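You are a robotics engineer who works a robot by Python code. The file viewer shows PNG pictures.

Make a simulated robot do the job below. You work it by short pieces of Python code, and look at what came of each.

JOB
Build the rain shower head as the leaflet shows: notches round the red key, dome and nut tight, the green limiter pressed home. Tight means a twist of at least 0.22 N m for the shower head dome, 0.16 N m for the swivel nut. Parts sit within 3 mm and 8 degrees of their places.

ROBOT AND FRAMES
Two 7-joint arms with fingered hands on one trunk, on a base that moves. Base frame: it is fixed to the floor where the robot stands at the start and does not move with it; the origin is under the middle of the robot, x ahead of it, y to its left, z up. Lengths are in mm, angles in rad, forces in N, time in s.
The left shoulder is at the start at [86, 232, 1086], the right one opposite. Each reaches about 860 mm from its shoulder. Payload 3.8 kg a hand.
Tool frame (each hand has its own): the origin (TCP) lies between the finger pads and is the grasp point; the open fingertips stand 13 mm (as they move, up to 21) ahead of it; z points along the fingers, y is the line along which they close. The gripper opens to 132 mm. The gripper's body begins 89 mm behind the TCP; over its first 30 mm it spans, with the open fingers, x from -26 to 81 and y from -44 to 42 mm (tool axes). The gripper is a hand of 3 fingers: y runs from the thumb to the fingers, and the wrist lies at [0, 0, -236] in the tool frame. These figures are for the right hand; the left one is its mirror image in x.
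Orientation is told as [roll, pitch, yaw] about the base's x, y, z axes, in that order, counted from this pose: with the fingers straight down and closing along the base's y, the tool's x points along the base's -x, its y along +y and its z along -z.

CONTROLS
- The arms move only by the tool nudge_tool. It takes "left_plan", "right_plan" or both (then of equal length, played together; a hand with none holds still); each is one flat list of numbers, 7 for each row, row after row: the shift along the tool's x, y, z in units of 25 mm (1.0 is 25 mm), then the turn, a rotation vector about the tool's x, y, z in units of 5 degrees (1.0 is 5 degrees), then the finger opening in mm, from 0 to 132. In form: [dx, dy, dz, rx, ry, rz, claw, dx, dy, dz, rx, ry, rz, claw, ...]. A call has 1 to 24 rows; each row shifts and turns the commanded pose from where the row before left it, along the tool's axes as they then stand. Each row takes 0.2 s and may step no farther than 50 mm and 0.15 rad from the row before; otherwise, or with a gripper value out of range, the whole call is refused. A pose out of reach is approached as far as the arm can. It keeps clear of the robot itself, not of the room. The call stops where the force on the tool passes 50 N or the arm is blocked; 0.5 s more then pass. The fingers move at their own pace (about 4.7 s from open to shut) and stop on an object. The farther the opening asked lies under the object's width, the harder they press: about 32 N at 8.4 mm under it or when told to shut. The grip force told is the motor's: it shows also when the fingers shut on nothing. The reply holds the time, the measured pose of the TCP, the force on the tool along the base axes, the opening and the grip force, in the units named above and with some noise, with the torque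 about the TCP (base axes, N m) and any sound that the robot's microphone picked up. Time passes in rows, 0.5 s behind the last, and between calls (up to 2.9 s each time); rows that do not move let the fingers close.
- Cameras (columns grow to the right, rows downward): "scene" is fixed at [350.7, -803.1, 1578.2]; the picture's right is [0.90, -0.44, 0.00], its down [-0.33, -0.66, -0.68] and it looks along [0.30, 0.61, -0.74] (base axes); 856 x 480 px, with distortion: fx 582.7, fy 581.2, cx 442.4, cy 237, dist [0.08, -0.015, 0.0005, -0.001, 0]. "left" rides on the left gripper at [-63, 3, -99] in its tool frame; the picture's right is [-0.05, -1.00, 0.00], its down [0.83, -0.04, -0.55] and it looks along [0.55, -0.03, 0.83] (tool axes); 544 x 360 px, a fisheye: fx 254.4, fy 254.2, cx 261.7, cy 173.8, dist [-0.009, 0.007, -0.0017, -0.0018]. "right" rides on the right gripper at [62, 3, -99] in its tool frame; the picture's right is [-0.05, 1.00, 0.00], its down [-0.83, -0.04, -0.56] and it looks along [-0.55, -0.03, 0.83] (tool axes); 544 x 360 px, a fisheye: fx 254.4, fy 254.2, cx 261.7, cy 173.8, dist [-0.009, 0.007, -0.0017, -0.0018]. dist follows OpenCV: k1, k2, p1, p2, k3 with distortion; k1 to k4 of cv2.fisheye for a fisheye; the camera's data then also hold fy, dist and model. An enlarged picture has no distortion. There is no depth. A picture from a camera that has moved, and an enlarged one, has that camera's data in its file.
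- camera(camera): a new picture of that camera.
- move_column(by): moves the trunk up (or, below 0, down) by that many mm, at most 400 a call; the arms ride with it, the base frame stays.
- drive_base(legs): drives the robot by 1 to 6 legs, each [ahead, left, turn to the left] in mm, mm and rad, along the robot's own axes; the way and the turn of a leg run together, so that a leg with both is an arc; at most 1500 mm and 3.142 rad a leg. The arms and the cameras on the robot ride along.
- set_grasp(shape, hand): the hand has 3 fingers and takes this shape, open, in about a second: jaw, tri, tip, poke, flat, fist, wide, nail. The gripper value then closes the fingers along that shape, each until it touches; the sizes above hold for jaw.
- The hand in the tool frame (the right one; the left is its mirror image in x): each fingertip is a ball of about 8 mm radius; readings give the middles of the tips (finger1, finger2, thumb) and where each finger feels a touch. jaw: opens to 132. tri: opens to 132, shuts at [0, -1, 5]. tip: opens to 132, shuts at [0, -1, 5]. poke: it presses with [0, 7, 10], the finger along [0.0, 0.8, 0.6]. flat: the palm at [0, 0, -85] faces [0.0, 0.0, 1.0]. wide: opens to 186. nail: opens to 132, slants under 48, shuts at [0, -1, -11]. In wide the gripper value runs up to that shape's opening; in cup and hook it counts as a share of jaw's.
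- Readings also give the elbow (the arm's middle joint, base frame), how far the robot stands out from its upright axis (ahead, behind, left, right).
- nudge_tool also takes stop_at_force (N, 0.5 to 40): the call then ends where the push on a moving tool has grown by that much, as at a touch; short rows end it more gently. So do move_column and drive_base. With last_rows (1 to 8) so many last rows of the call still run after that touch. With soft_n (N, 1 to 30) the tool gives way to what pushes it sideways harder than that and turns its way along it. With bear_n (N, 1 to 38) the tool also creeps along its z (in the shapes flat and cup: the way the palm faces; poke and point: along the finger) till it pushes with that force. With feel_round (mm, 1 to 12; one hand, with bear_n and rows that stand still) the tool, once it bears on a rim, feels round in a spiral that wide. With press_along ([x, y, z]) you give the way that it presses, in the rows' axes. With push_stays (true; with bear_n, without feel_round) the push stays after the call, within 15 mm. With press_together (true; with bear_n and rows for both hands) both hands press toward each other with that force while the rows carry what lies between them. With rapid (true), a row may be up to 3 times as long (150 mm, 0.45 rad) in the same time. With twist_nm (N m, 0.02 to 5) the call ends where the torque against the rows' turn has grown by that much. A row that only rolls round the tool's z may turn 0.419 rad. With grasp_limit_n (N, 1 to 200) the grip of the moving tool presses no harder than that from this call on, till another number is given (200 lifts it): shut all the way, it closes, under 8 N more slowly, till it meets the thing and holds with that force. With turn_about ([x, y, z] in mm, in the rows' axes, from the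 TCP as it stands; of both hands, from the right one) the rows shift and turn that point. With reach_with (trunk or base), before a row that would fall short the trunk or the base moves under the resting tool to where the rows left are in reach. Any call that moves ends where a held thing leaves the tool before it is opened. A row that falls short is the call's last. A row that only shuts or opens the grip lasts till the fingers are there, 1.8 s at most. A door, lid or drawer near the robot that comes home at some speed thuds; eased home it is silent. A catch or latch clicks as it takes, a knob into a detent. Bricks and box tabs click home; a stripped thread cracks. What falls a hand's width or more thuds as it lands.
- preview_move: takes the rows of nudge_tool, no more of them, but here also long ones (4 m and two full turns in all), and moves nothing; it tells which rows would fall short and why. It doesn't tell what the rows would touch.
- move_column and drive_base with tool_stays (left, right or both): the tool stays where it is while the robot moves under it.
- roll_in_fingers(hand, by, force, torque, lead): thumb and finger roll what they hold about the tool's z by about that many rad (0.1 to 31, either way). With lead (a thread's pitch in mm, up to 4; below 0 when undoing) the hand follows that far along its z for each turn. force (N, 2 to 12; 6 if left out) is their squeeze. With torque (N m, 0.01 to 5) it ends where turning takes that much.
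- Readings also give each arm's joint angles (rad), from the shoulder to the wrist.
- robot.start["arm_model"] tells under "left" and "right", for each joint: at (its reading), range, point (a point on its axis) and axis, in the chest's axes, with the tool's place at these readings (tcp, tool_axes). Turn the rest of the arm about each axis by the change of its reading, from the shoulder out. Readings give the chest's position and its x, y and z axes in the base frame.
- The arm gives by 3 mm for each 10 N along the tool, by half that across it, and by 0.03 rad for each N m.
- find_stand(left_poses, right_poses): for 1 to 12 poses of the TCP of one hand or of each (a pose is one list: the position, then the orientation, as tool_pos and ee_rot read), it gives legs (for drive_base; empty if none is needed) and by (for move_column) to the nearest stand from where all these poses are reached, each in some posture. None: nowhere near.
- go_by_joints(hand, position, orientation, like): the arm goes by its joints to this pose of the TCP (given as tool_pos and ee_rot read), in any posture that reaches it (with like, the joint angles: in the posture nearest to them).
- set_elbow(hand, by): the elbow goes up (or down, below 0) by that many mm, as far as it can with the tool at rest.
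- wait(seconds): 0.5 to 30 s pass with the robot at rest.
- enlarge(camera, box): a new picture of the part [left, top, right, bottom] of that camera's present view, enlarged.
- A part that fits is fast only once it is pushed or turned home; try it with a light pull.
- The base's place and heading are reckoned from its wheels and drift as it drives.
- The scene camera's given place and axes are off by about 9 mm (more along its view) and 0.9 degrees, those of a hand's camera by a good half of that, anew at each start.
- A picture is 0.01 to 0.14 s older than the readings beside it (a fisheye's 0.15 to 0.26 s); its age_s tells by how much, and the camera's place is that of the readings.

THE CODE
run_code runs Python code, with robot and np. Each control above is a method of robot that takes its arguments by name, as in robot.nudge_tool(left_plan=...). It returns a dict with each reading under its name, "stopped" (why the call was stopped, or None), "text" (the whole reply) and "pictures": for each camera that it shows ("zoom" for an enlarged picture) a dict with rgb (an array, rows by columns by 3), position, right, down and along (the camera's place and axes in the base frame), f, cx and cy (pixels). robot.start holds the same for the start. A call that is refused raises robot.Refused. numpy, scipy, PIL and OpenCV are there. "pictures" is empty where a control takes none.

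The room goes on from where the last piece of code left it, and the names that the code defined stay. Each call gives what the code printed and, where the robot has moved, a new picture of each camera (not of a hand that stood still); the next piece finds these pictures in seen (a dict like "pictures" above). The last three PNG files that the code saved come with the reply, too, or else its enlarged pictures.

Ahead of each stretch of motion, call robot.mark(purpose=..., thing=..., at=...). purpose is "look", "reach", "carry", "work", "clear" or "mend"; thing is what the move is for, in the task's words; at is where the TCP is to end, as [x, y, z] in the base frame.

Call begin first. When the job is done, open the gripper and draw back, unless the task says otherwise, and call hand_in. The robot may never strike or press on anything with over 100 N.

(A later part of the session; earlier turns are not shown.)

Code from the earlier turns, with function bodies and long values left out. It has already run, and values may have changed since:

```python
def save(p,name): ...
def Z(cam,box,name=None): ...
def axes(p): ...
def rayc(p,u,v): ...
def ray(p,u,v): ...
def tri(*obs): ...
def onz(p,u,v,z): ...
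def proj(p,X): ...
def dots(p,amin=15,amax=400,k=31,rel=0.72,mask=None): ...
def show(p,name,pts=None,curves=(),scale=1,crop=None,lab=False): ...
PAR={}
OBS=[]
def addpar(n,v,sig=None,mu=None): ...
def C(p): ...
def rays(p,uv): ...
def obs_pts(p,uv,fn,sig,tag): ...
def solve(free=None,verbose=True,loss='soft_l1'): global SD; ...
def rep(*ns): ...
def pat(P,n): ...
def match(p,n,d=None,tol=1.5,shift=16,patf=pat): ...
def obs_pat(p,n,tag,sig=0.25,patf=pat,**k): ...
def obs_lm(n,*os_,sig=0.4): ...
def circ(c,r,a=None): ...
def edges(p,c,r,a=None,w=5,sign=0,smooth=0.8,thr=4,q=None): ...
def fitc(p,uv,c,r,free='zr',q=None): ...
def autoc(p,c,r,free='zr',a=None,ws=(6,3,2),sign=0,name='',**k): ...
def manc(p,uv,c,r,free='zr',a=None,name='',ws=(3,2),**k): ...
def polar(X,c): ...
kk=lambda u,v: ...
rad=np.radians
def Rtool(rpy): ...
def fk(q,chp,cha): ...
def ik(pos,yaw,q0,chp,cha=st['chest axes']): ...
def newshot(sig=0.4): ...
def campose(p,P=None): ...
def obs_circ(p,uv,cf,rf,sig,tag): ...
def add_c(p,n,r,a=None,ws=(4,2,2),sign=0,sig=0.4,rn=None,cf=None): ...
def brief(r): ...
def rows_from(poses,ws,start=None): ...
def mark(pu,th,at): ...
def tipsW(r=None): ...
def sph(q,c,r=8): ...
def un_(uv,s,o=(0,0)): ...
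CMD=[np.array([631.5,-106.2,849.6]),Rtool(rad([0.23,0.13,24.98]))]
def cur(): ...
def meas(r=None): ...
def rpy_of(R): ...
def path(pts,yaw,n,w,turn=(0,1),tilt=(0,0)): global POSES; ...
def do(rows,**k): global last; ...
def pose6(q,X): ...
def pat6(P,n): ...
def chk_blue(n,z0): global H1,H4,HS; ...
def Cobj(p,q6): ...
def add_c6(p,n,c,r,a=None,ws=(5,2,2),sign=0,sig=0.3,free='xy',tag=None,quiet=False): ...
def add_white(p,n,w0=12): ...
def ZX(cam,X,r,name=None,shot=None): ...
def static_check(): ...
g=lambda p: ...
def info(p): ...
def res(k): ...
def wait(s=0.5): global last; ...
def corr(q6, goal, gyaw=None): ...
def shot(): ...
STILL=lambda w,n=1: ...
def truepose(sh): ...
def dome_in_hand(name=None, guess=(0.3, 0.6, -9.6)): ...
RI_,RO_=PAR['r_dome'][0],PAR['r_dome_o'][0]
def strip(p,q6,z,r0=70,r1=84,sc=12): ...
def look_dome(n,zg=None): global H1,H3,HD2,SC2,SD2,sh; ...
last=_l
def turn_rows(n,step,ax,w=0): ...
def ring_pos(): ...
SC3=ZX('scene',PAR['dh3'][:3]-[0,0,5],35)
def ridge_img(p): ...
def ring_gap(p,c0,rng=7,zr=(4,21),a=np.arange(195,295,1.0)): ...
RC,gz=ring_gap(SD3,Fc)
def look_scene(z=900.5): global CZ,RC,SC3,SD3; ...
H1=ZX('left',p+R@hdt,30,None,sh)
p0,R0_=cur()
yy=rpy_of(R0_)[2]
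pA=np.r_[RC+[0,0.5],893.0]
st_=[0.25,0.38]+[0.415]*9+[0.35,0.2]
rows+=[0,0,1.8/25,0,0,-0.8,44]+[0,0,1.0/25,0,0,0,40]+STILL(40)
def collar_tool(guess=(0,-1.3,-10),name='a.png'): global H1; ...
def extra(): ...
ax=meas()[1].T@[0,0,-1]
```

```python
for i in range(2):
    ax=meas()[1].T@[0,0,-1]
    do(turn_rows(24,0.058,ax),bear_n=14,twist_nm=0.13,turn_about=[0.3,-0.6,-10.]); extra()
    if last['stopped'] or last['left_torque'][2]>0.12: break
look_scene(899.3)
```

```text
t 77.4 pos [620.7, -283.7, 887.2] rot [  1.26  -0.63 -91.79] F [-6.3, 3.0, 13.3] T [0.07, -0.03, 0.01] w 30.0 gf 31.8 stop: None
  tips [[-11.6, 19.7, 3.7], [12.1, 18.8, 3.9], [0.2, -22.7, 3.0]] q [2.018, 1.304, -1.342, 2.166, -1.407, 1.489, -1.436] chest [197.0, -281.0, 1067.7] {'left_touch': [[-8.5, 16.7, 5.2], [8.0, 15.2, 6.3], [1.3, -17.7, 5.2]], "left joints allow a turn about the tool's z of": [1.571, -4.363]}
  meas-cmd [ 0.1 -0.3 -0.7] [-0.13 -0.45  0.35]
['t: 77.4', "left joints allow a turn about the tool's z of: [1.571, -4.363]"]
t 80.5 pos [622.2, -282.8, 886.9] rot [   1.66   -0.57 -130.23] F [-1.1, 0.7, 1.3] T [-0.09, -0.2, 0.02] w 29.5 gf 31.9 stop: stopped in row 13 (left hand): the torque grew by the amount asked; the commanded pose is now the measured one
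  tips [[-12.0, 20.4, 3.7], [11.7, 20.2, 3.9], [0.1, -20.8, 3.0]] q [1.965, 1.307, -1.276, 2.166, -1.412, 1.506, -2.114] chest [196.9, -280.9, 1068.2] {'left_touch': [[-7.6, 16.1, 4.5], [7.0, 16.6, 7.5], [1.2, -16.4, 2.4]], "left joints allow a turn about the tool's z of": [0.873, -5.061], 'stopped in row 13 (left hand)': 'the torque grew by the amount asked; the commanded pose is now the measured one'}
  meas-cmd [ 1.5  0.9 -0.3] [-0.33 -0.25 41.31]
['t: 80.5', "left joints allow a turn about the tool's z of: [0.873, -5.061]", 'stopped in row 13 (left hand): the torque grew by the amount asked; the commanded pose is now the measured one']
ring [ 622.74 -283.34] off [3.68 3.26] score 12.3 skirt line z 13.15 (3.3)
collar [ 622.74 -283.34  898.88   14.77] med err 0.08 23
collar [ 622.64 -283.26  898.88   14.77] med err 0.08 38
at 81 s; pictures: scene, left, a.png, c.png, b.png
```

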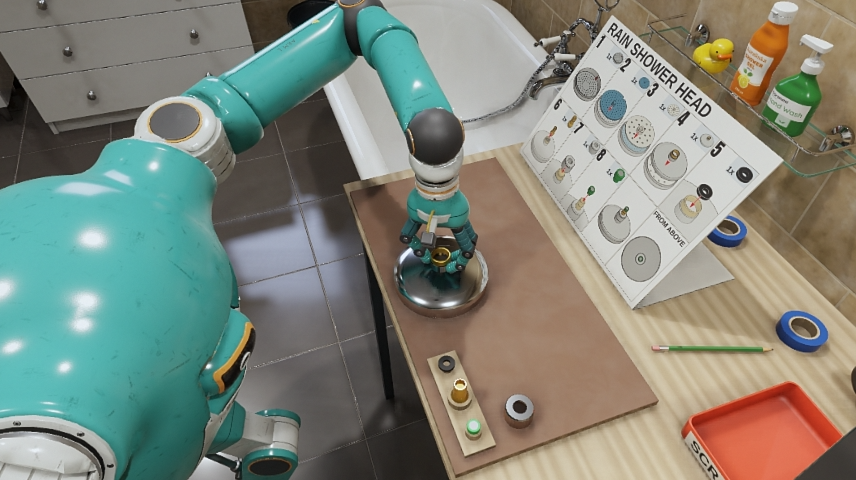

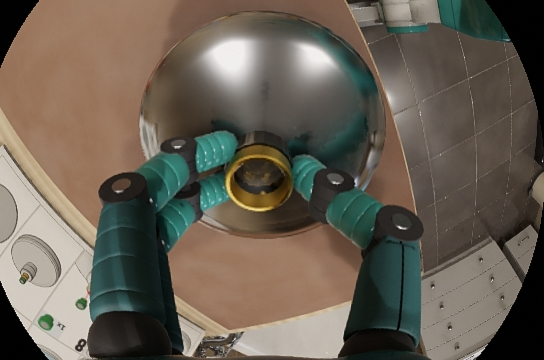

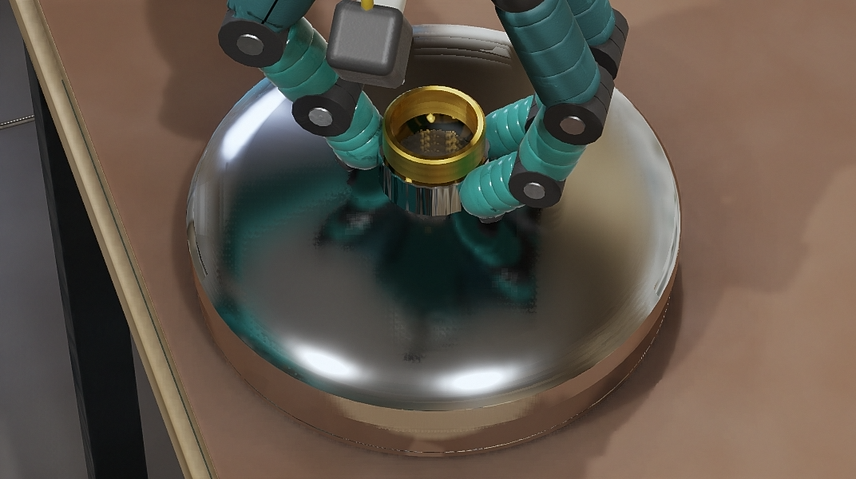

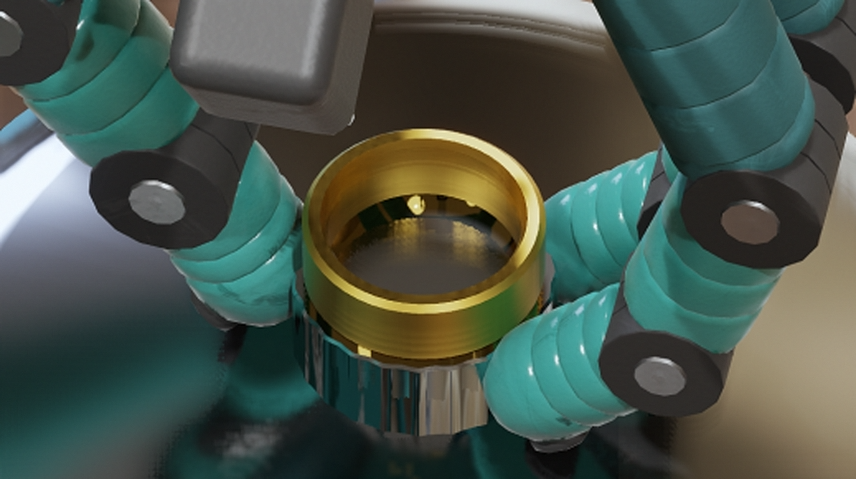

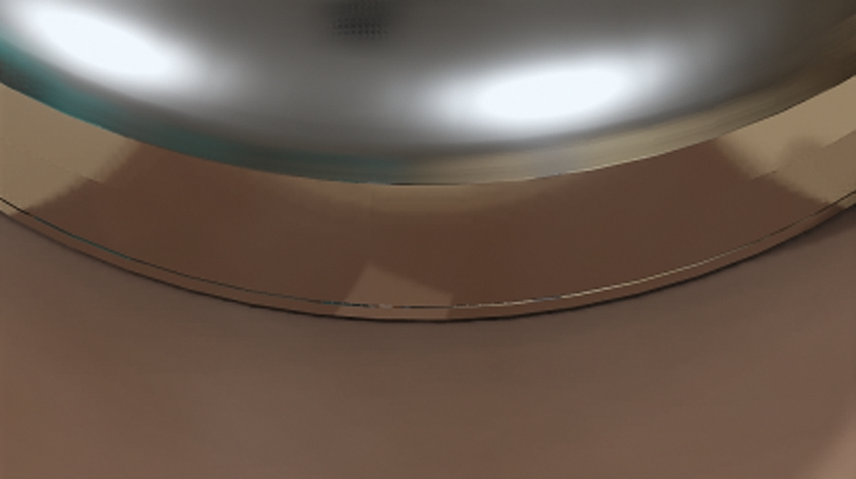

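```python
ax=meas()[1].T@[0,0,-1]
mark('work','shower head dome',CMD[0])
do(STILL(0,3)+turn_rows(21,0.02,ax),bear_n=18,twist_nm=0.30,turn_about=[0.3,-0.6,-10.]); extra()
look_scene(898.8)
```

```text
t 84.5 pos [622.7, -283.1, 886.7] rot [   1.95   -0.46 -136.02] F [-1.0, 0.9, 1.2] T [0.03, -0.04, 0.03] w 29.8 gf 31.7 stop: stopped in row 10 (left hand): the torque grew by the amount asked; the commanded pose is now the measured one
  tips [[-12.0, 20.4, 3.7], [11.7, 20.2, 3.9], [0.1, -20.8, 3.0]] q [1.953, 1.306, -1.264, 2.166, -1.419, 1.51, -2.211] chest [196.5, -280.7, 1068.2] {'left_touch': [[-7.7, 16.0, 4.1], [8.9, 15.9, 6.3], [1.0, -16.0, 4.1]], "left joints allow a turn about the tool's z of": [0.698, -5.236], 'stopped in row 10 (left hand)': 'the torque grew by the amount asked; the commanded pose is now the measured one'}
  meas-cmd [ 0.5 -0.3 -0.2] [-0.17 -0.26 18.28]
['t: 84.5', "left joints allow a turn about the tool's z of: [0.698, -5.236]", 'stopped in row 10 (left hand): the torque grew by the amount asked; the commanded pose is now the measured one']
ring [ 623.16 -283.76] off [4.1  2.84] score 11.5 skirt line z 13.00 (3.3)
collar [ 623.16 -283.76  898.84   14.77] med err 0.08 23
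collar [ 623.03 -283.64  898.84   14.77] med err 0.09 36
at 84 s; pictures: scene, left, a.png, c.png, b.png
```

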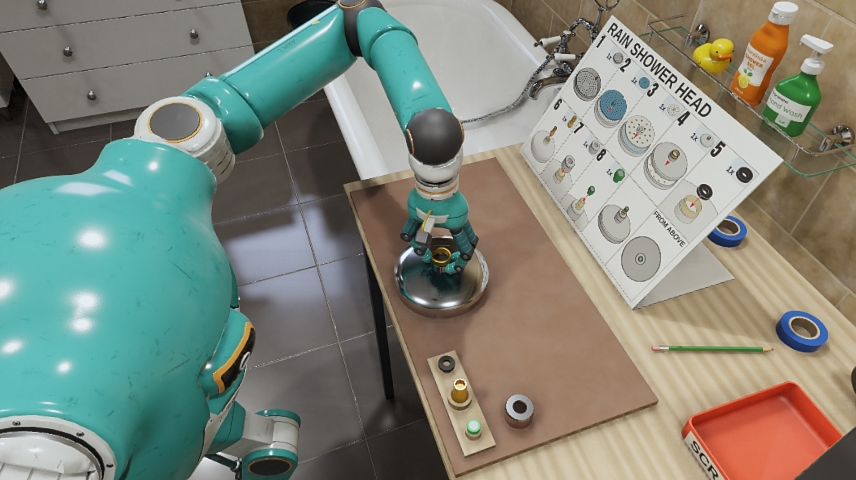

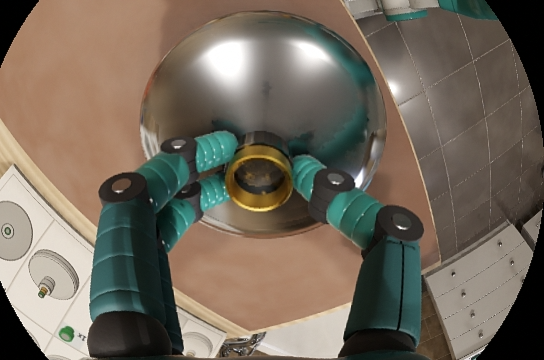

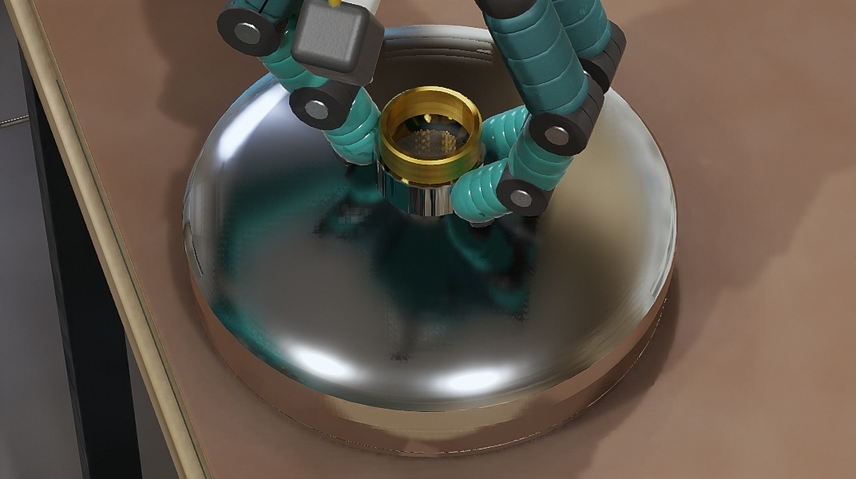

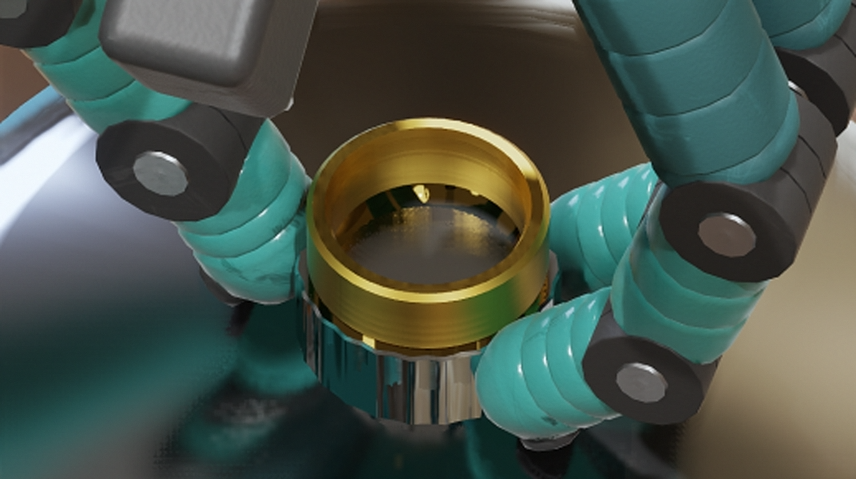

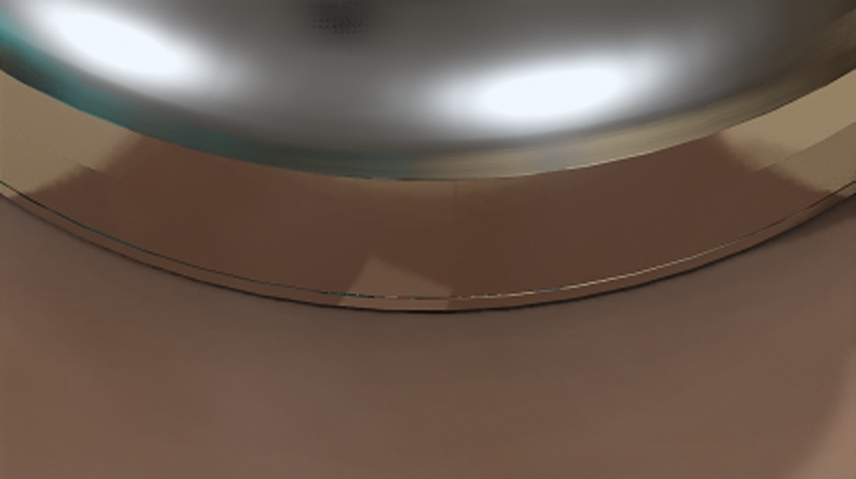

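```python
ax=meas()[1].T@[0,0,-1]; SCa=SC3
do(STILL(0,3)+turn_rows(4,0.012,ax)+STILL(0,2),bear_n=18,twist_nm=0.40,turn_about=[0.3,-0.6,-10.]); extra()
look_scene(898.8)
```

```text
t 87.2 pos [623.2, -283.3, 886.9] rot [   1.55   -0.23 -138.14] F [-3.1, 3.3, 18.3] T [0.07, -0.01, 0.28] w 30.1 gf 32.6 stop: None
  tips [[-12.0, 20.4, 3.7], [11.8, 18.8, 3.7], [0.1, -20.8, 3.0]] q [1.948, 1.3, -1.258, 2.159, -1.421, 1.517, -2.251] chest [196.9, -279.9, 1069.6] {'left_mean force': [-2.67, 3.36, 17.7], 'left_touch': [[-7.4, 16.3, 6.8], [8.0, 15.3, 6.0], [1.3, -18.6, 5.6]], 'right_mean force': [0.05, -0.42, -0.06], "left joints allow a turn about the tool's z of": [0.698, -5.236]}
  meas-cmd [ 0.5 -0.2  0.2] [0.45 0.09 0.63]
['t: 87.2', "left joints allow a turn about the tool's z of: [0.698, -5.236]"]
ring [ 623.32 -283.92] off [4.26 2.68] score 11.6 skirt line z 13.00 (3.1)
collar [ 623.32 -283.92  898.76   14.77] med err 0.09 23
collar [ 623.19 -283.79  898.76   14.77] med err 0.09 35
at 87 s; pictures: scene, a.png, c.png, b.png
```

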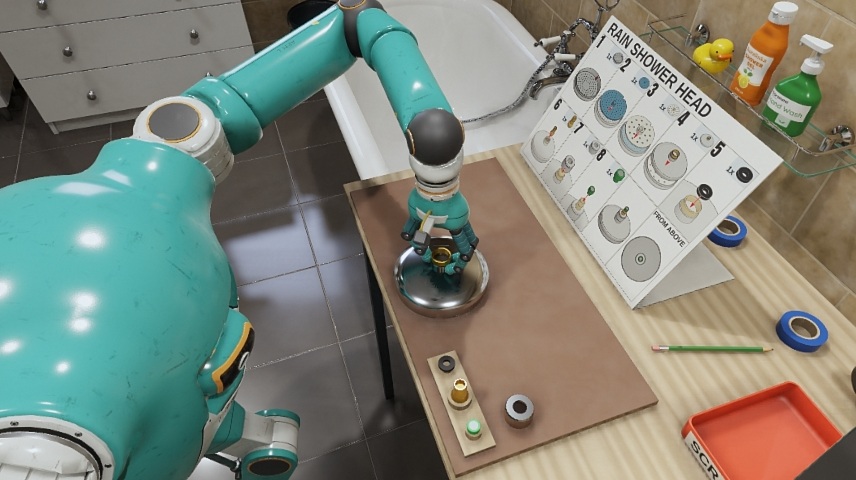

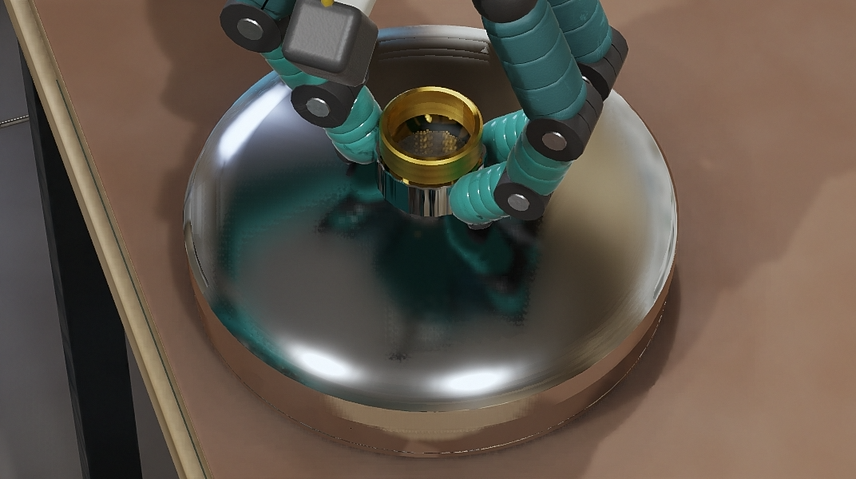

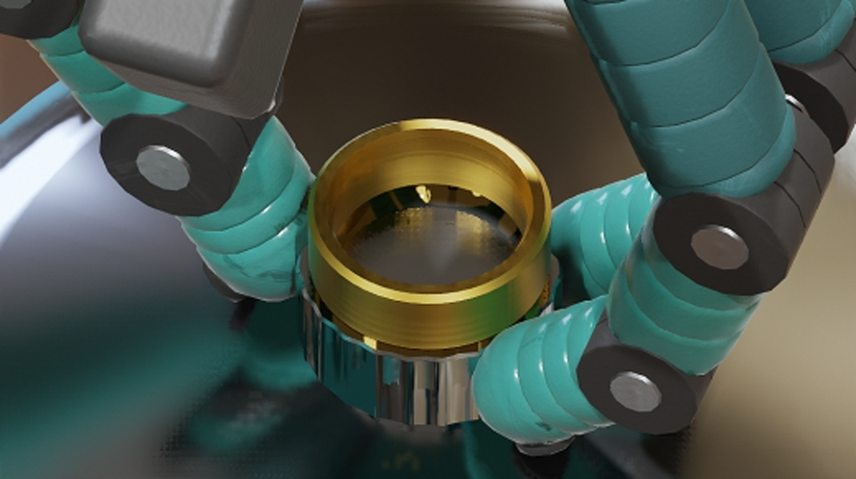

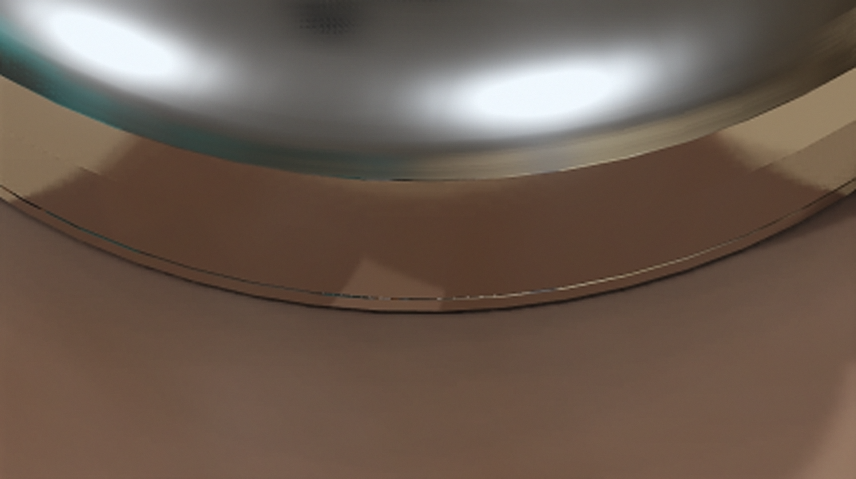

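```python
CMD[0][2]-=5.2; CMD[0][:2]-=np.array([-2.7,3.4])*0.15
p0,R0_=cur()
mark('clear','shower head dome',p0+[-4,-8,48])
rows=rows_from([(p0+[0,0,4.6],R0_),(p0+[0,0,4.6],R0_)],[40,40]); CMD[0]=p0+[0,0,4.6]
rows+=path([p0+[0,0,32],p0+[-4,-8,48]],-100,6,60); CMD[0]=p0
do(rows)
mark('reach','black seal',CMD[0])
last=robot.set_grasp(shape='tip',hand='left'); brief(last)
look_scene(898.8); static_check()
Z('scene',[370,150,520,300],'b.png')
```

```text
len 45 maxstep 11.2 mm 0.133 rad
t 89.3 pos [618.3, -291.8, 927.3] rot [   0.     -0.29 -100.73] F [-0.1, 0.3, -0.5] T [-0.02, -0.01, 0.0] w 59.7 gf 0.1 stop: None
  tips [[-12.5, 37.7, 5.9], [11.9, 38.1, 4.7], [-0.7, -38.6, 3.7]] q [2.065, 1.276, -1.264, 2.105, -1.306, 1.587, -1.6] chest [198.2, -280.9, 1067.9] {"left joints allow a turn about the tool's z of": [1.396, -4.712]}
  meas-cmd [-1.31  0.01 -2.4 ] [-0.28  0.05 -0.73]
t 90.2 pos [618.4, -291.7, 927.4] rot [  -0.06   -0.11 -100.84] F [-0.5, 0.6, 0.1] T [-0.01, 0.04, -0.03] w 131.5 gf 0.0 stop: None
  tips [[-12.5, 73.0, 5.0], [11.4, 72.9, 5.4], [-0.4, -74.6, 4.3]] q [2.065, 1.278, -1.262, 2.107, -1.306, 1.587, -1.604] chest [198.2, -280.9, 1067.9] {}
ring [ 623.32 -283.92] off [4.26 2.68] score 11.6 skirt line z 13.10 (3.3)
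collar [ 623.32 -283.92  898.83   14.77] med err 0.08 23
collar [ 623.23 -283.8   898.83   14.77] med err 0.11 38
seal [ 554.82 -433.48  854.69    4.86] med err 0.08 72
    [ 0.16 -0.14  0.  ]
lim [ 541.96 -533.47  860.68    5.98] med err 0.00 72
    [ 0.17 -0.1   0.  ]
nut [ 610.07 -537.77  856.66    9.54] med err 0.07 72
    [ 0.13 -0.11  0.  ]
Traceback (most recent call last):
  File "code35", line 7, in static_check
    S3=Z('scene',[505,305,630,410]); S3['cam']='scene'; y,_=autoc(S3,PAR['dome'],PAR['r_dome'][0],'xy',sign=1,name='dome'); print('   ',y[:3]-PAR['dome'])
                                                            ~~~~~^^^^^^^^^^^^^^^^^^^^^^^^^^^^^^^^^^^^^^^^^^^^^^^^^^^^^^^^^
  File "code9", line 29, in autoc
    uv=edges(p,y[:3],y[3],a,w,sign,**k); y,e=fitc(p,uv,y[:3],y[3],free)
                                             ~~~~^^^^^^^^^^^^^^^^^^^^^^
  File "code9", line 21, in fitc
    q=q or C(p); D=rays(p,uv)@axes(q).T; o=q['position']; x0=np.array([*c,r],float); ii=['xyzr'.index(k) for k in free]
                   ~~~~^^^^^^
  File "code8", line 22, in rays
    def rays(p,uv): return np.array([rayc(p,u,v) for u,v in np.atleast_2d(uv)[:,:2]])
                                                     ^^^
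ValueError: not enough values to unpack (expected 2, got 0)
at 90 s; pictures: scene, left, a.png, c.png, b.png
```

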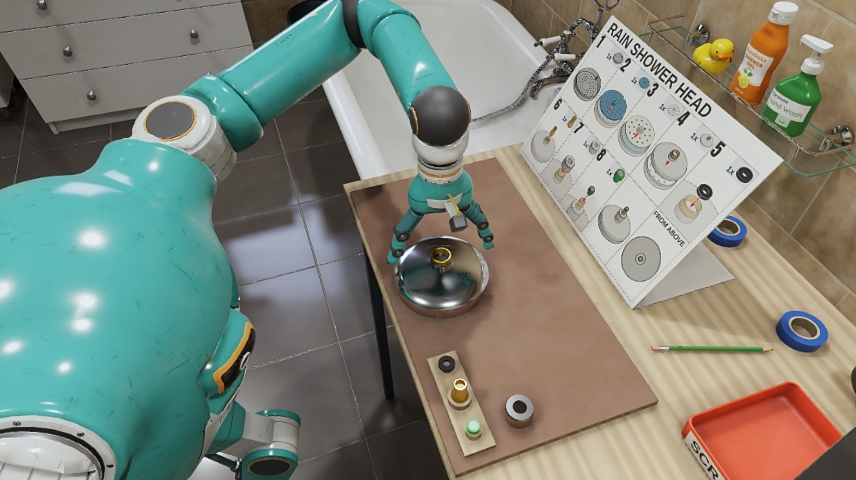

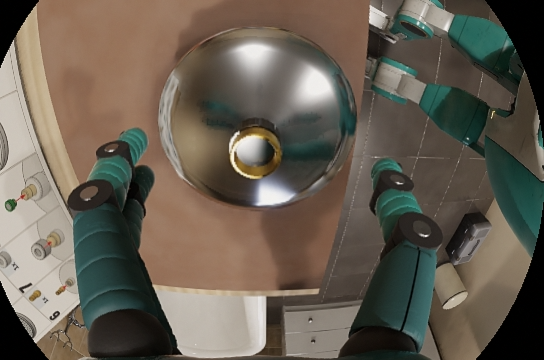

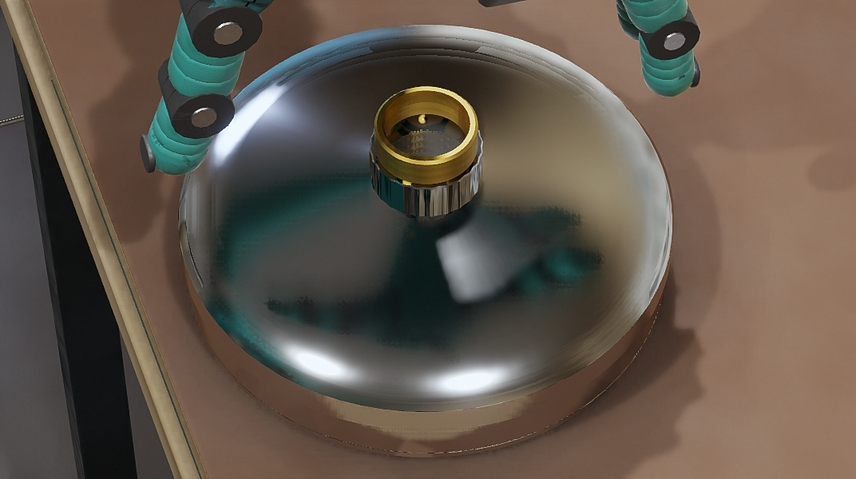

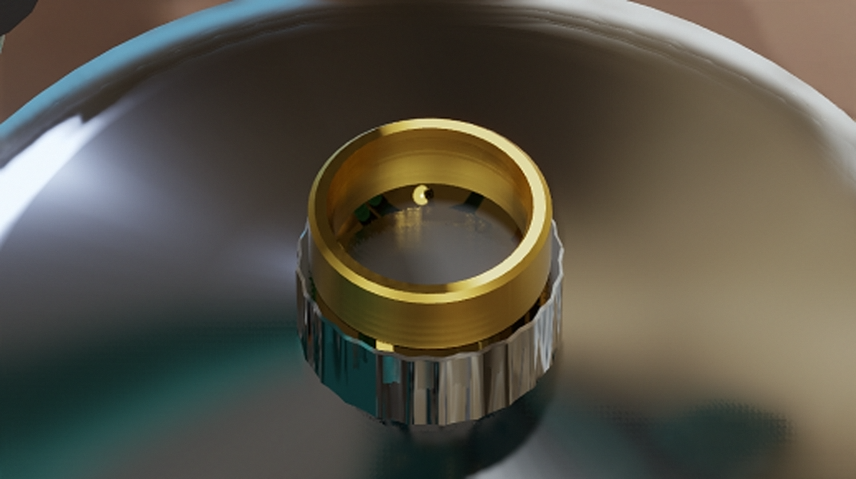

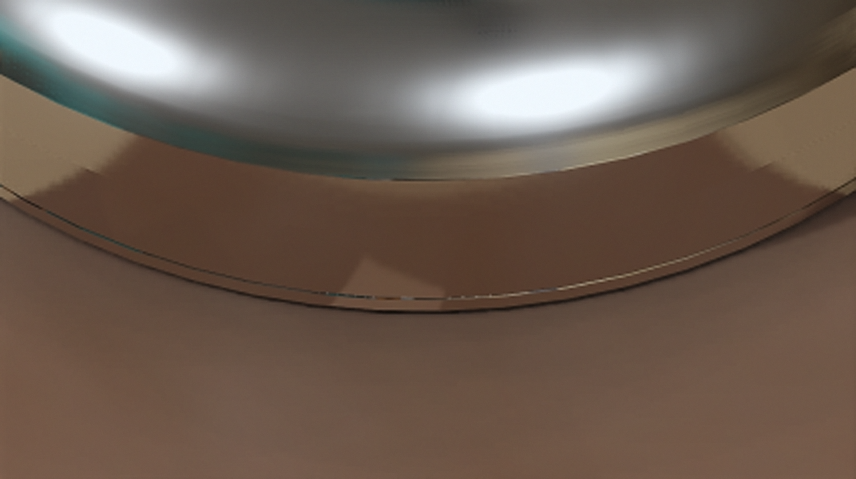

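```python
CMD[0]+=np.array([-0.6,0,-1.8]); CMD[1]=Rtool(rad([0,0,-100.8]))
SE=ZX('scene',PAR['seal']-[0,0,5],22,'a.png'); SB=ZX('scene',PAR['ball']-[0,0,18],30,'b.png'); SL=ZX('scene',PAR['lim']-[0,0,8],22,'c.png')
se,_=autoc(SE,PAR['seal'],4.95,'xyr',name='seal in',sign=1,a=np.arange(-10,140,4)); se,_=autoc(SE,PAR['seal'],4.95,'xy',name='seal in',ws=(3,2))
se2,_=autoc(SE,se[:3],11.9,'r',name='seal sil',a=np.r_[-40:-10:2,140:170:2])
se3,_=autoc(SE,se[:3]-[0,0,4.5],se2[3],'z',name='seal bottom',a=np.arange(200,285,3),sign=1,ws=(8,3))
li,_=autoc(SL,PAR['lim'],6,'xy',name='lim'); li2,_=autoc(SL,li[:3]-[0,0,3],9,'r',name='lim sil',a=np.r_[-45:-25:2,135:155:2])
li3,_=autoc(SL,li[:3]-[0,0,9],li2[3],'z',name='lim bottom',a=np.arange(200,275,3),ws=(8,3))
ba,_=autoc(SB,PAR['ball'],8.23,'xy',name='ball',sign=-1,ws=(3,2))
```

```text
seal in [ 554.86 -433.64  854.69    4.96] med err 0.00 38
seal in [ 554.85 -433.64  854.69    4.95] med err 0.02 72
seal sil [ 554.85 -433.64  854.69   12.02] med err 0.04 30
seal bottom [ 554.85 -433.64  849.93   12.02] med err 0.02 29
lim [ 541.99 -533.58  860.68    6.  ] med err 0.02 72
lim sil [ 541.99 -533.58  857.68    8.84] med err 0.05 20
lim bottom [ 541.99 -533.58  852.85    8.84] med err 0.04 25
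ball [ 548.36 -484.56  882.18    8.23] med err 0.01 72
at 90 s; pictures: a.png, b.png, c.png
```

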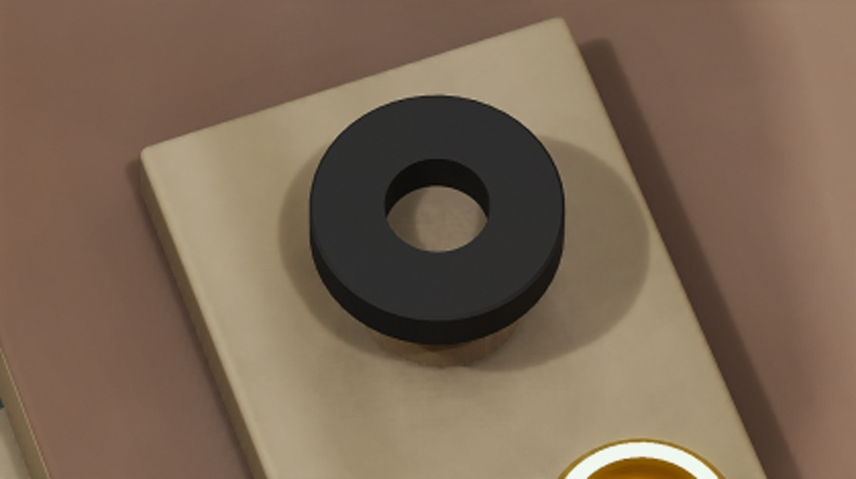

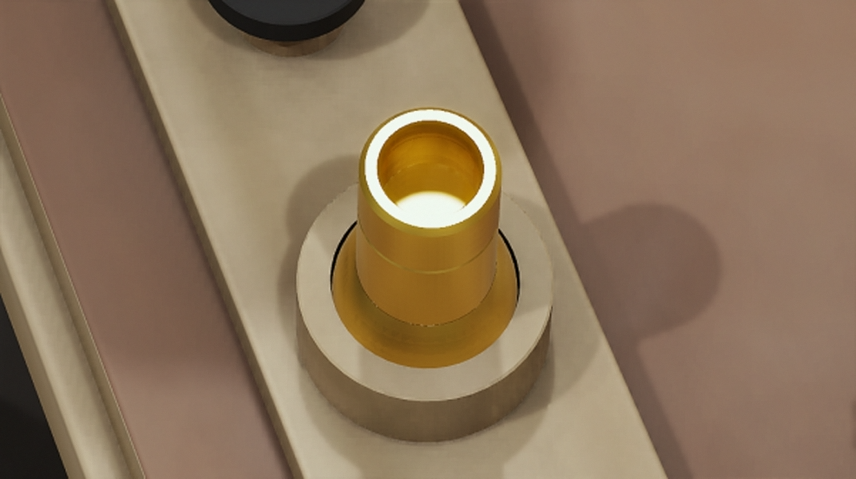

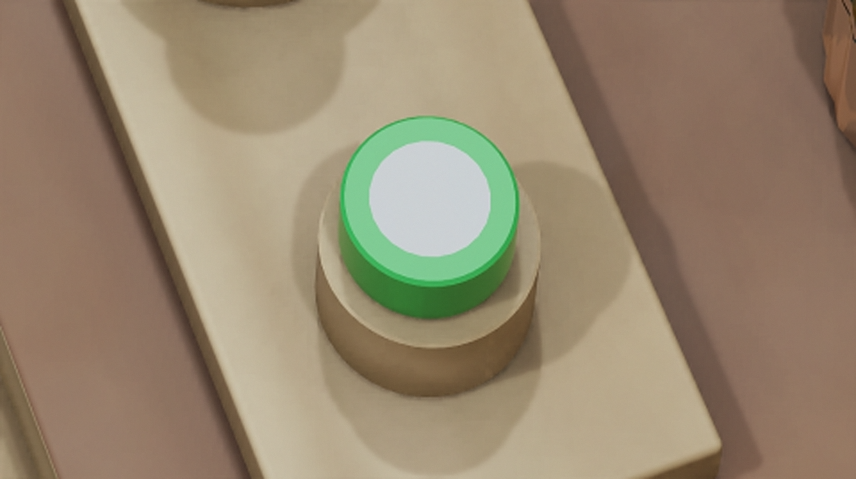

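```python
S0=se[:3].copy(); tg=S0+[0.8,0.5,27]
mark('reach','black seal',tg)
rows=path([[585,-375,935],tg+[2,4,45],tg],64,24,34)
do(rows); wait()
sh=shot(); H1=ZX('left',S0+[0,0,10],45,None,sh); SE2=ZX('scene',S0+[0,0,20],55)
for p,nm in ((H1,'a.png'),(SE2,'b.png')): show(p,nm,curves=[proj(C(p),circ(S0,r,np.arange(0,360,15))) for r in (4.95,12)]+[sph(C(p),c) for c in tipsW()],scale=1.5)
```

```text
len 186 maxstep 12.1 mm 0.147 rad
t 95.4 pos [554.6, -434.7, 881.7] rot [-0.29  0.23 63.88] F [-0.5, 0.0, 0.9] T [0.0, 0.02, 0.03] w 32.9 gf 0.1 stop: None
  tips [[-11.9, 24.7, 5.1], [12.1, 25.1, 6.3], [-0.3, -25.4, 4.3]] q [2.278, 0.803, -1.557, 1.895, -1.319, 1.354, 1.506] chest [198.3, -280.9, 1067.4] {"left joints allow a turn about the tool's z of": [4.538, -1.571]}
  meas-cmd [-1.05 -1.56  0.01] [-0.33 -0.16 -0.11]
t 95.9 pos [554.8, -434.7, 881.7] rot [-0.23  0.11 63.83] F [0.0, 0.0, 0.3] T [-0.01, 0.0, -0.02] w 32.9 gf 0.0 stop: None
  tips [[-11.9, 24.7, 5.1], [12.1, 25.1, 6.3], [-0.3, -25.4, 4.3]] q [2.278, 0.803, -1.557, 1.895, -1.319, 1.356, 1.503] chest [198.3, -280.9, 1067.4] {'left_mean force': [-0.14, -0.24, 0.1], 'right_mean force': [0.15, -0.05, -0.19]}
  meas-cmd [-0.85 -1.56  0.01] [-0.2  -0.16 -0.17]
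at 96 s; pictures: scene, left, a.png, b.png
```

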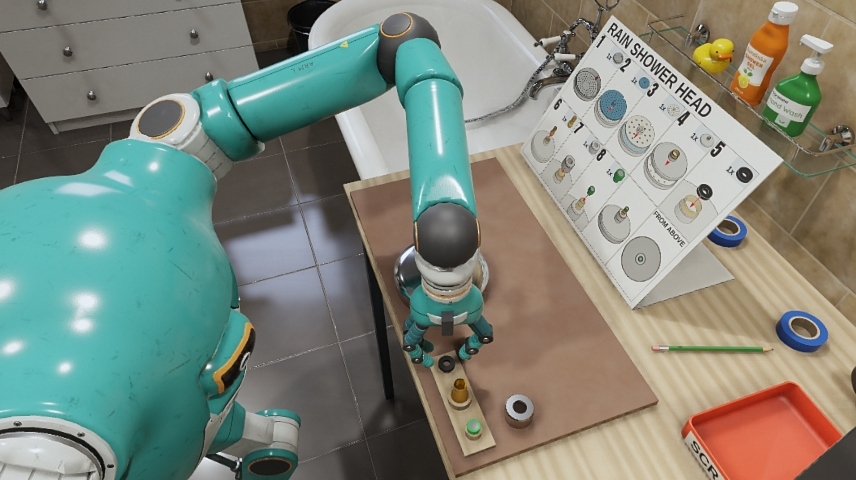

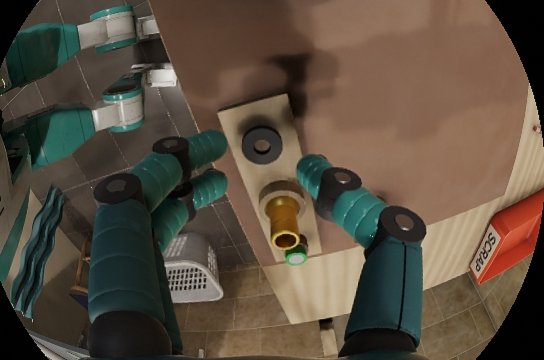

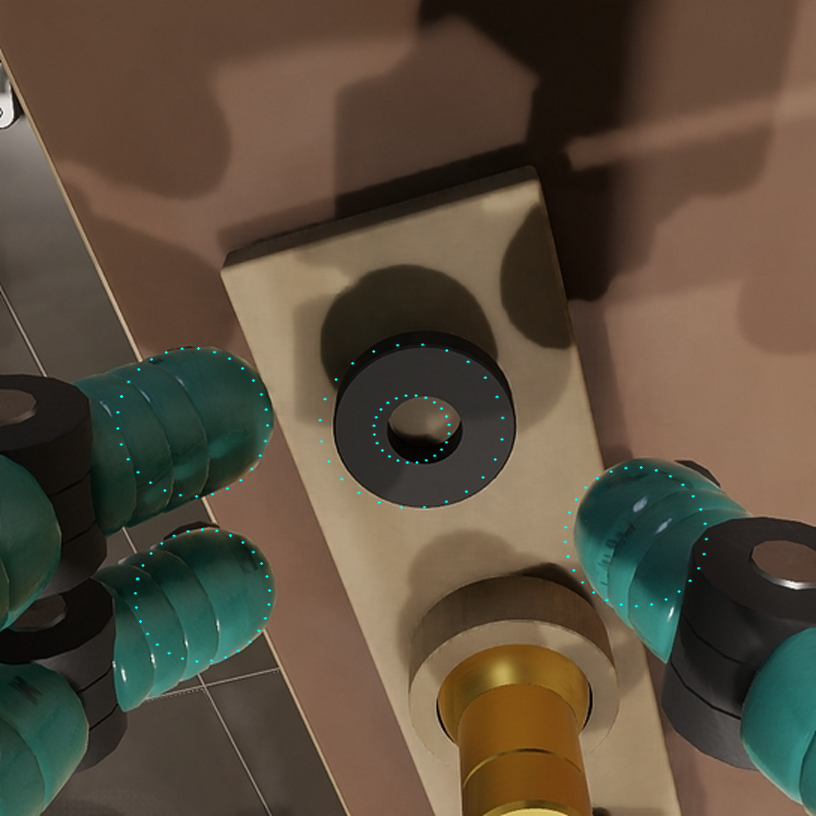

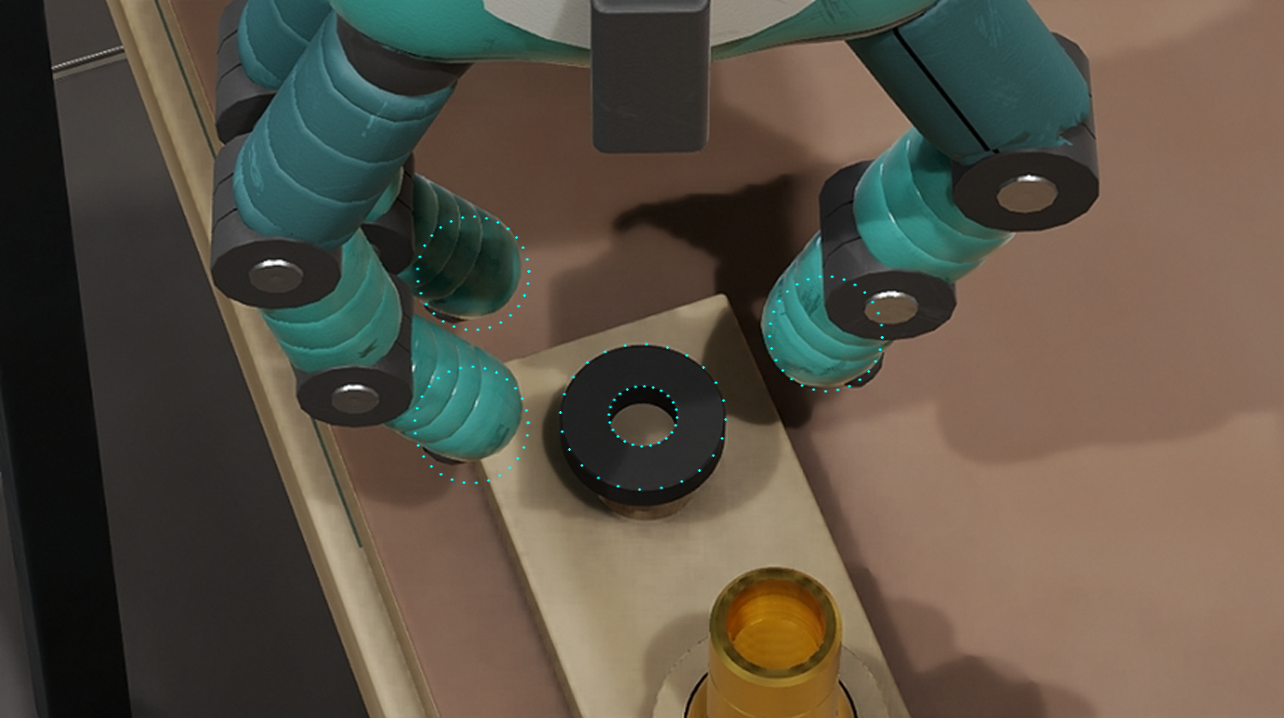

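```python
PAR['seal'][:]=se[:3]; PAR['lim'][:]=li[:3]; PAR['ball'][:]=ba[:3]
OBS_ALL=list(OBS); OBS.clear()
def locate(lms,sh):
    for n,kw in lms:
        p=ZX('left',PAR[n],22,None,sh)
        try: add_c(p,n,0,**kw)
        except Exception as ex: print(n,'failed')
    solve([sh],verbose=False); res(len(OBS)); rep(sh); p,R=truepose(sh); print('true',p,np.degrees(rpy_of(R)),'true-cmd',p-CMD[0]); return p,R
PAR['r_seal'][:]=4.95
obs_pts(H1,un_((425,428),1.5),lambda P:P['seal'],0.2,'t'); solve([sh],verbose=False); OBS.clear()
addpar('r_seal_o',12.0)
p,R=locate([('seal',dict(ws=(5,2),a=np.arange(170,320,4))),('ball',dict(ws=(6,2),sign=-1)),('lim',dict(ws=(8,2),a=np.arange(110,380,4)))],sh)
print('seal in tool',R.T@(S0-p))
H1=ZX('left',p-[0,0,5],35,None,sh); SE2=ZX('scene',p-[0,0,8],30)
nom=np.array([[-12,24.7,5],[12,24.7,5],[0,-25.8,4]])
for q_,nm in ((H1,'a.png'),(SE2,'b.png')): show(q_,nm,curves=[proj(C(q_),circ(S0,r,np.arange(0,360,15))) for r in (4.95,12)]+[sph(C(q_),c) for c in p+nom@R.T],scale=1.5)
```

```text
seal left [ 554.67 -434.01  854.69    4.97] med err 0.01 38
    off [-0.18 -0.37]
ball left [ 548.32 -485.19  882.18    8.25] med err 0.01 72
    off [-0.04 -0.63]
lim left [ 542.   -534.39  860.68    5.99] med err 0.01 68
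    off [ 0.   -0.81]
sealCls16:0.04 ballCls16:0.04 limCls16:0.02
s16 [-1.49  0.61 -0.21  0.06 -0.   -0.14] +- [0.34 0.22 0.37 0.09 0.14 0.08]
true [ 553.16 -433.92  881.43] [-0.21  0.06 63.69] true-cmd [-2.48 -0.78 -0.26]
seal in tool [-1.03 -1.29 26.75]
at 96 s; pictures: a.png, b.png
```

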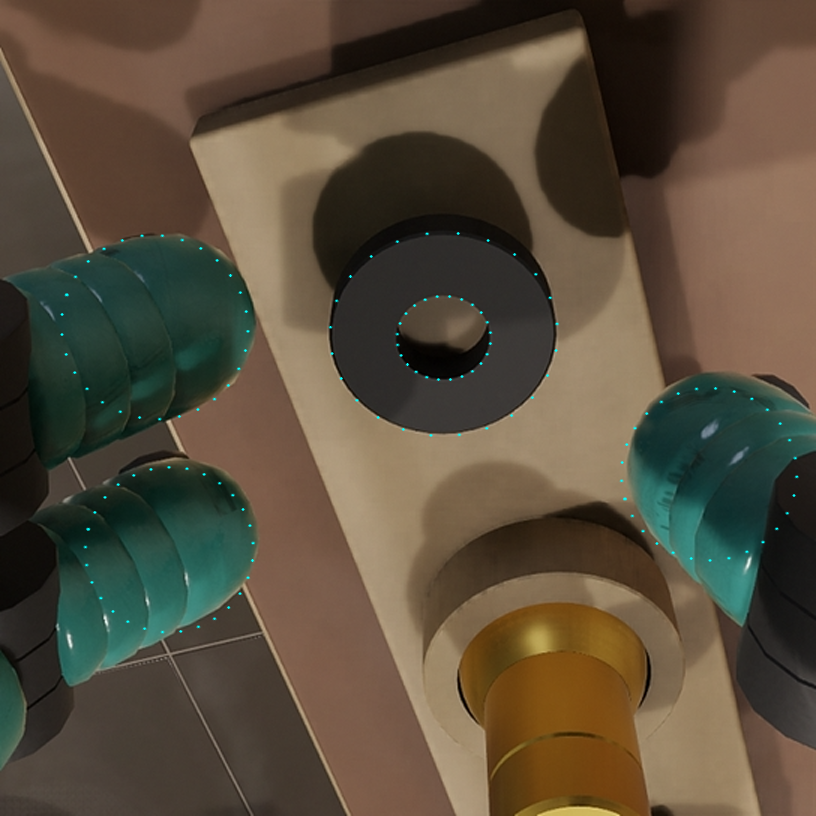

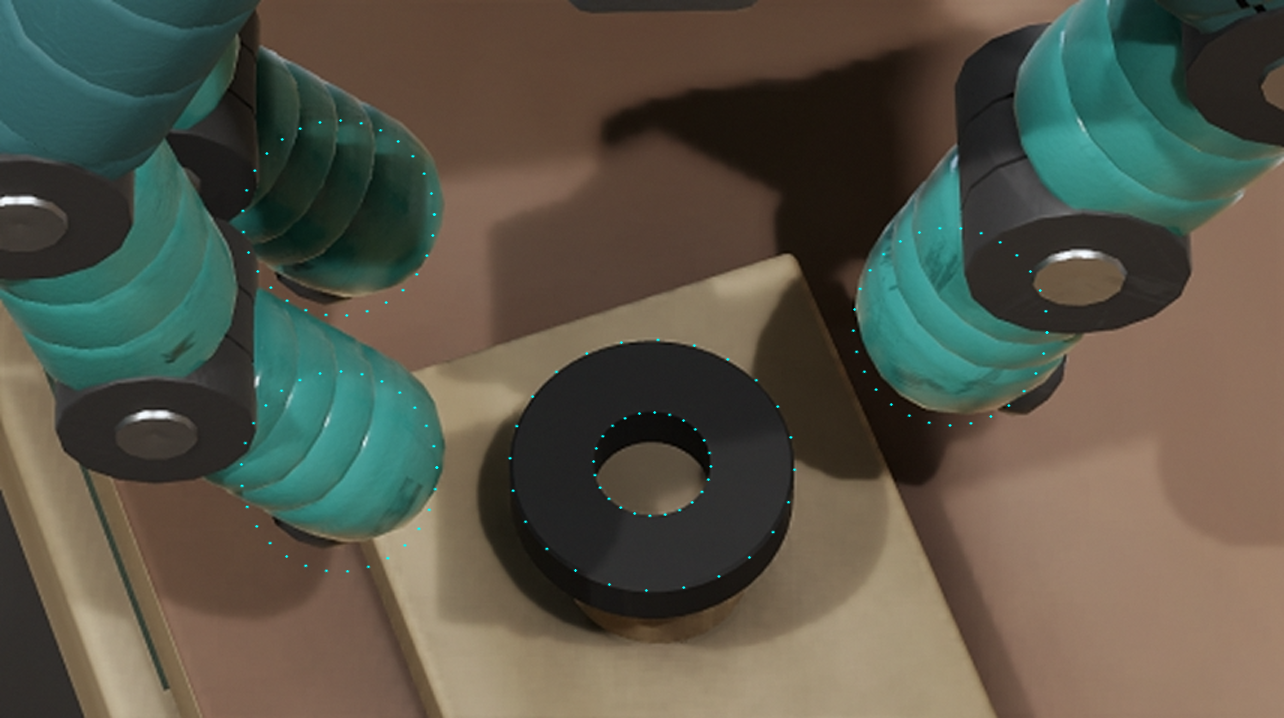

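```python
want=np.array([-0.7,1.6,1.2]); d=(S0-R@want)-p; print(d); tg=CMD[0]+d*[0.9,0.9,1]
mark('reach','black seal',tg)
do(path([tg+[0,0,14],tg],None,7,30)+STILL(30,2))
def relocate(lms):
    global sh
    OBS.clear(); prev=PAR[sh].copy(); sh=shot(); PAR[sh][:]=prev
    locate([(n,dict(k,ws=(14,6,2))) for n,k in lms],sh); OBS.clear()
    return locate([(n,dict(k,ws=(4,2))) for n,k in lms],sh)
LM=[('seal',dict(a=np.arange(170,320,4))),('ball',dict(sign=-1)),('lim',dict(a=np.arange(110,380,4)))]
p,R=relocate(LM[:2]); print('seal in tool',R.T@(S0-p))
H1=ZX('left',p-[0,0,5],45,None,sh); SE2=ZX('scene',p-[0,0,3],30)
for q_,nm in ((H1,'a.png'),(SE2,'b.png')): show(q_,nm,curves=[proj(C(q_),circ(S0,r,np.arange(0,360,15))) for r in (4.95,12)],scale=1.3)
```

```text
[  2.8   -1.05 -25.53]
len 26 maxstep 5.7 mm 0.000 rad
t 97.8 pos [557.5, -434.2, 857.2] rot [-0.23  0.11 63.83] F [-0.3, -0.1, 0.2] T [-0.01, 0.02, 0.0] w 30.1 gf 0.1 stop: None
  tips [[-12.4, 22.9, 5.3], [12.4, 23.2, 5.2], [0.5, -23.7, 3.7]] q [2.238, 0.787, -1.581, 1.894, -1.368, 1.323, 1.511] chest [198.3, -280.9, 1067.4] {'left_mean force': [-0.04, 0.14, 0.54], 'right_mean force': [-0.16, 0.41, 0.23], "left joints allow a turn about the tool's z of": [4.538, -2.269]}
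  meas-cmd [-0.67 -0.12  1.05] [-0.2  -0.16 -0.17]
seal left [ 554.05 -433.18  854.69    4.97] med err 0.00 38
    off [-0.8   0.46]
ball left [ 547.48 -484.19  882.18    8.23] med err 0.01 60
    off [-0.89  0.37]
sealCls17:0.01 ballCls17:0.04
s17 [-0.84  0.21 -0.39  0.02  0.   -0.03] +- [0.38 0.31 0.4  0.16 0.16 0.13]
true [ 556.62 -433.94  856.79] [-0.22  0.1  63.8 ] true-cmd [-1.55  0.14  0.64]
seal left [ 554.85 -433.62  854.69    4.96] med err 0.00 38
    off [-0.    0.01]
ball left [ 548.38 -484.56  882.18    8.23] med err 0.02 60
    off [0.02 0.  ]
sealCls17:0.01 ballCls17:0.04
s17 [-0.84  0.21 -0.39  0.02  0.   -0.03] +- [0.38 0.31 0.4  0.16 0.16 0.13]
true [ 556.62 -433.94  856.79] [-0.22  0.1  63.79] true-cmd [-1.55  0.14  0.64]
seal in tool [0.5  1.74 2.1 ]
at 98 s; pictures: scene, left, a.png, b.png
```

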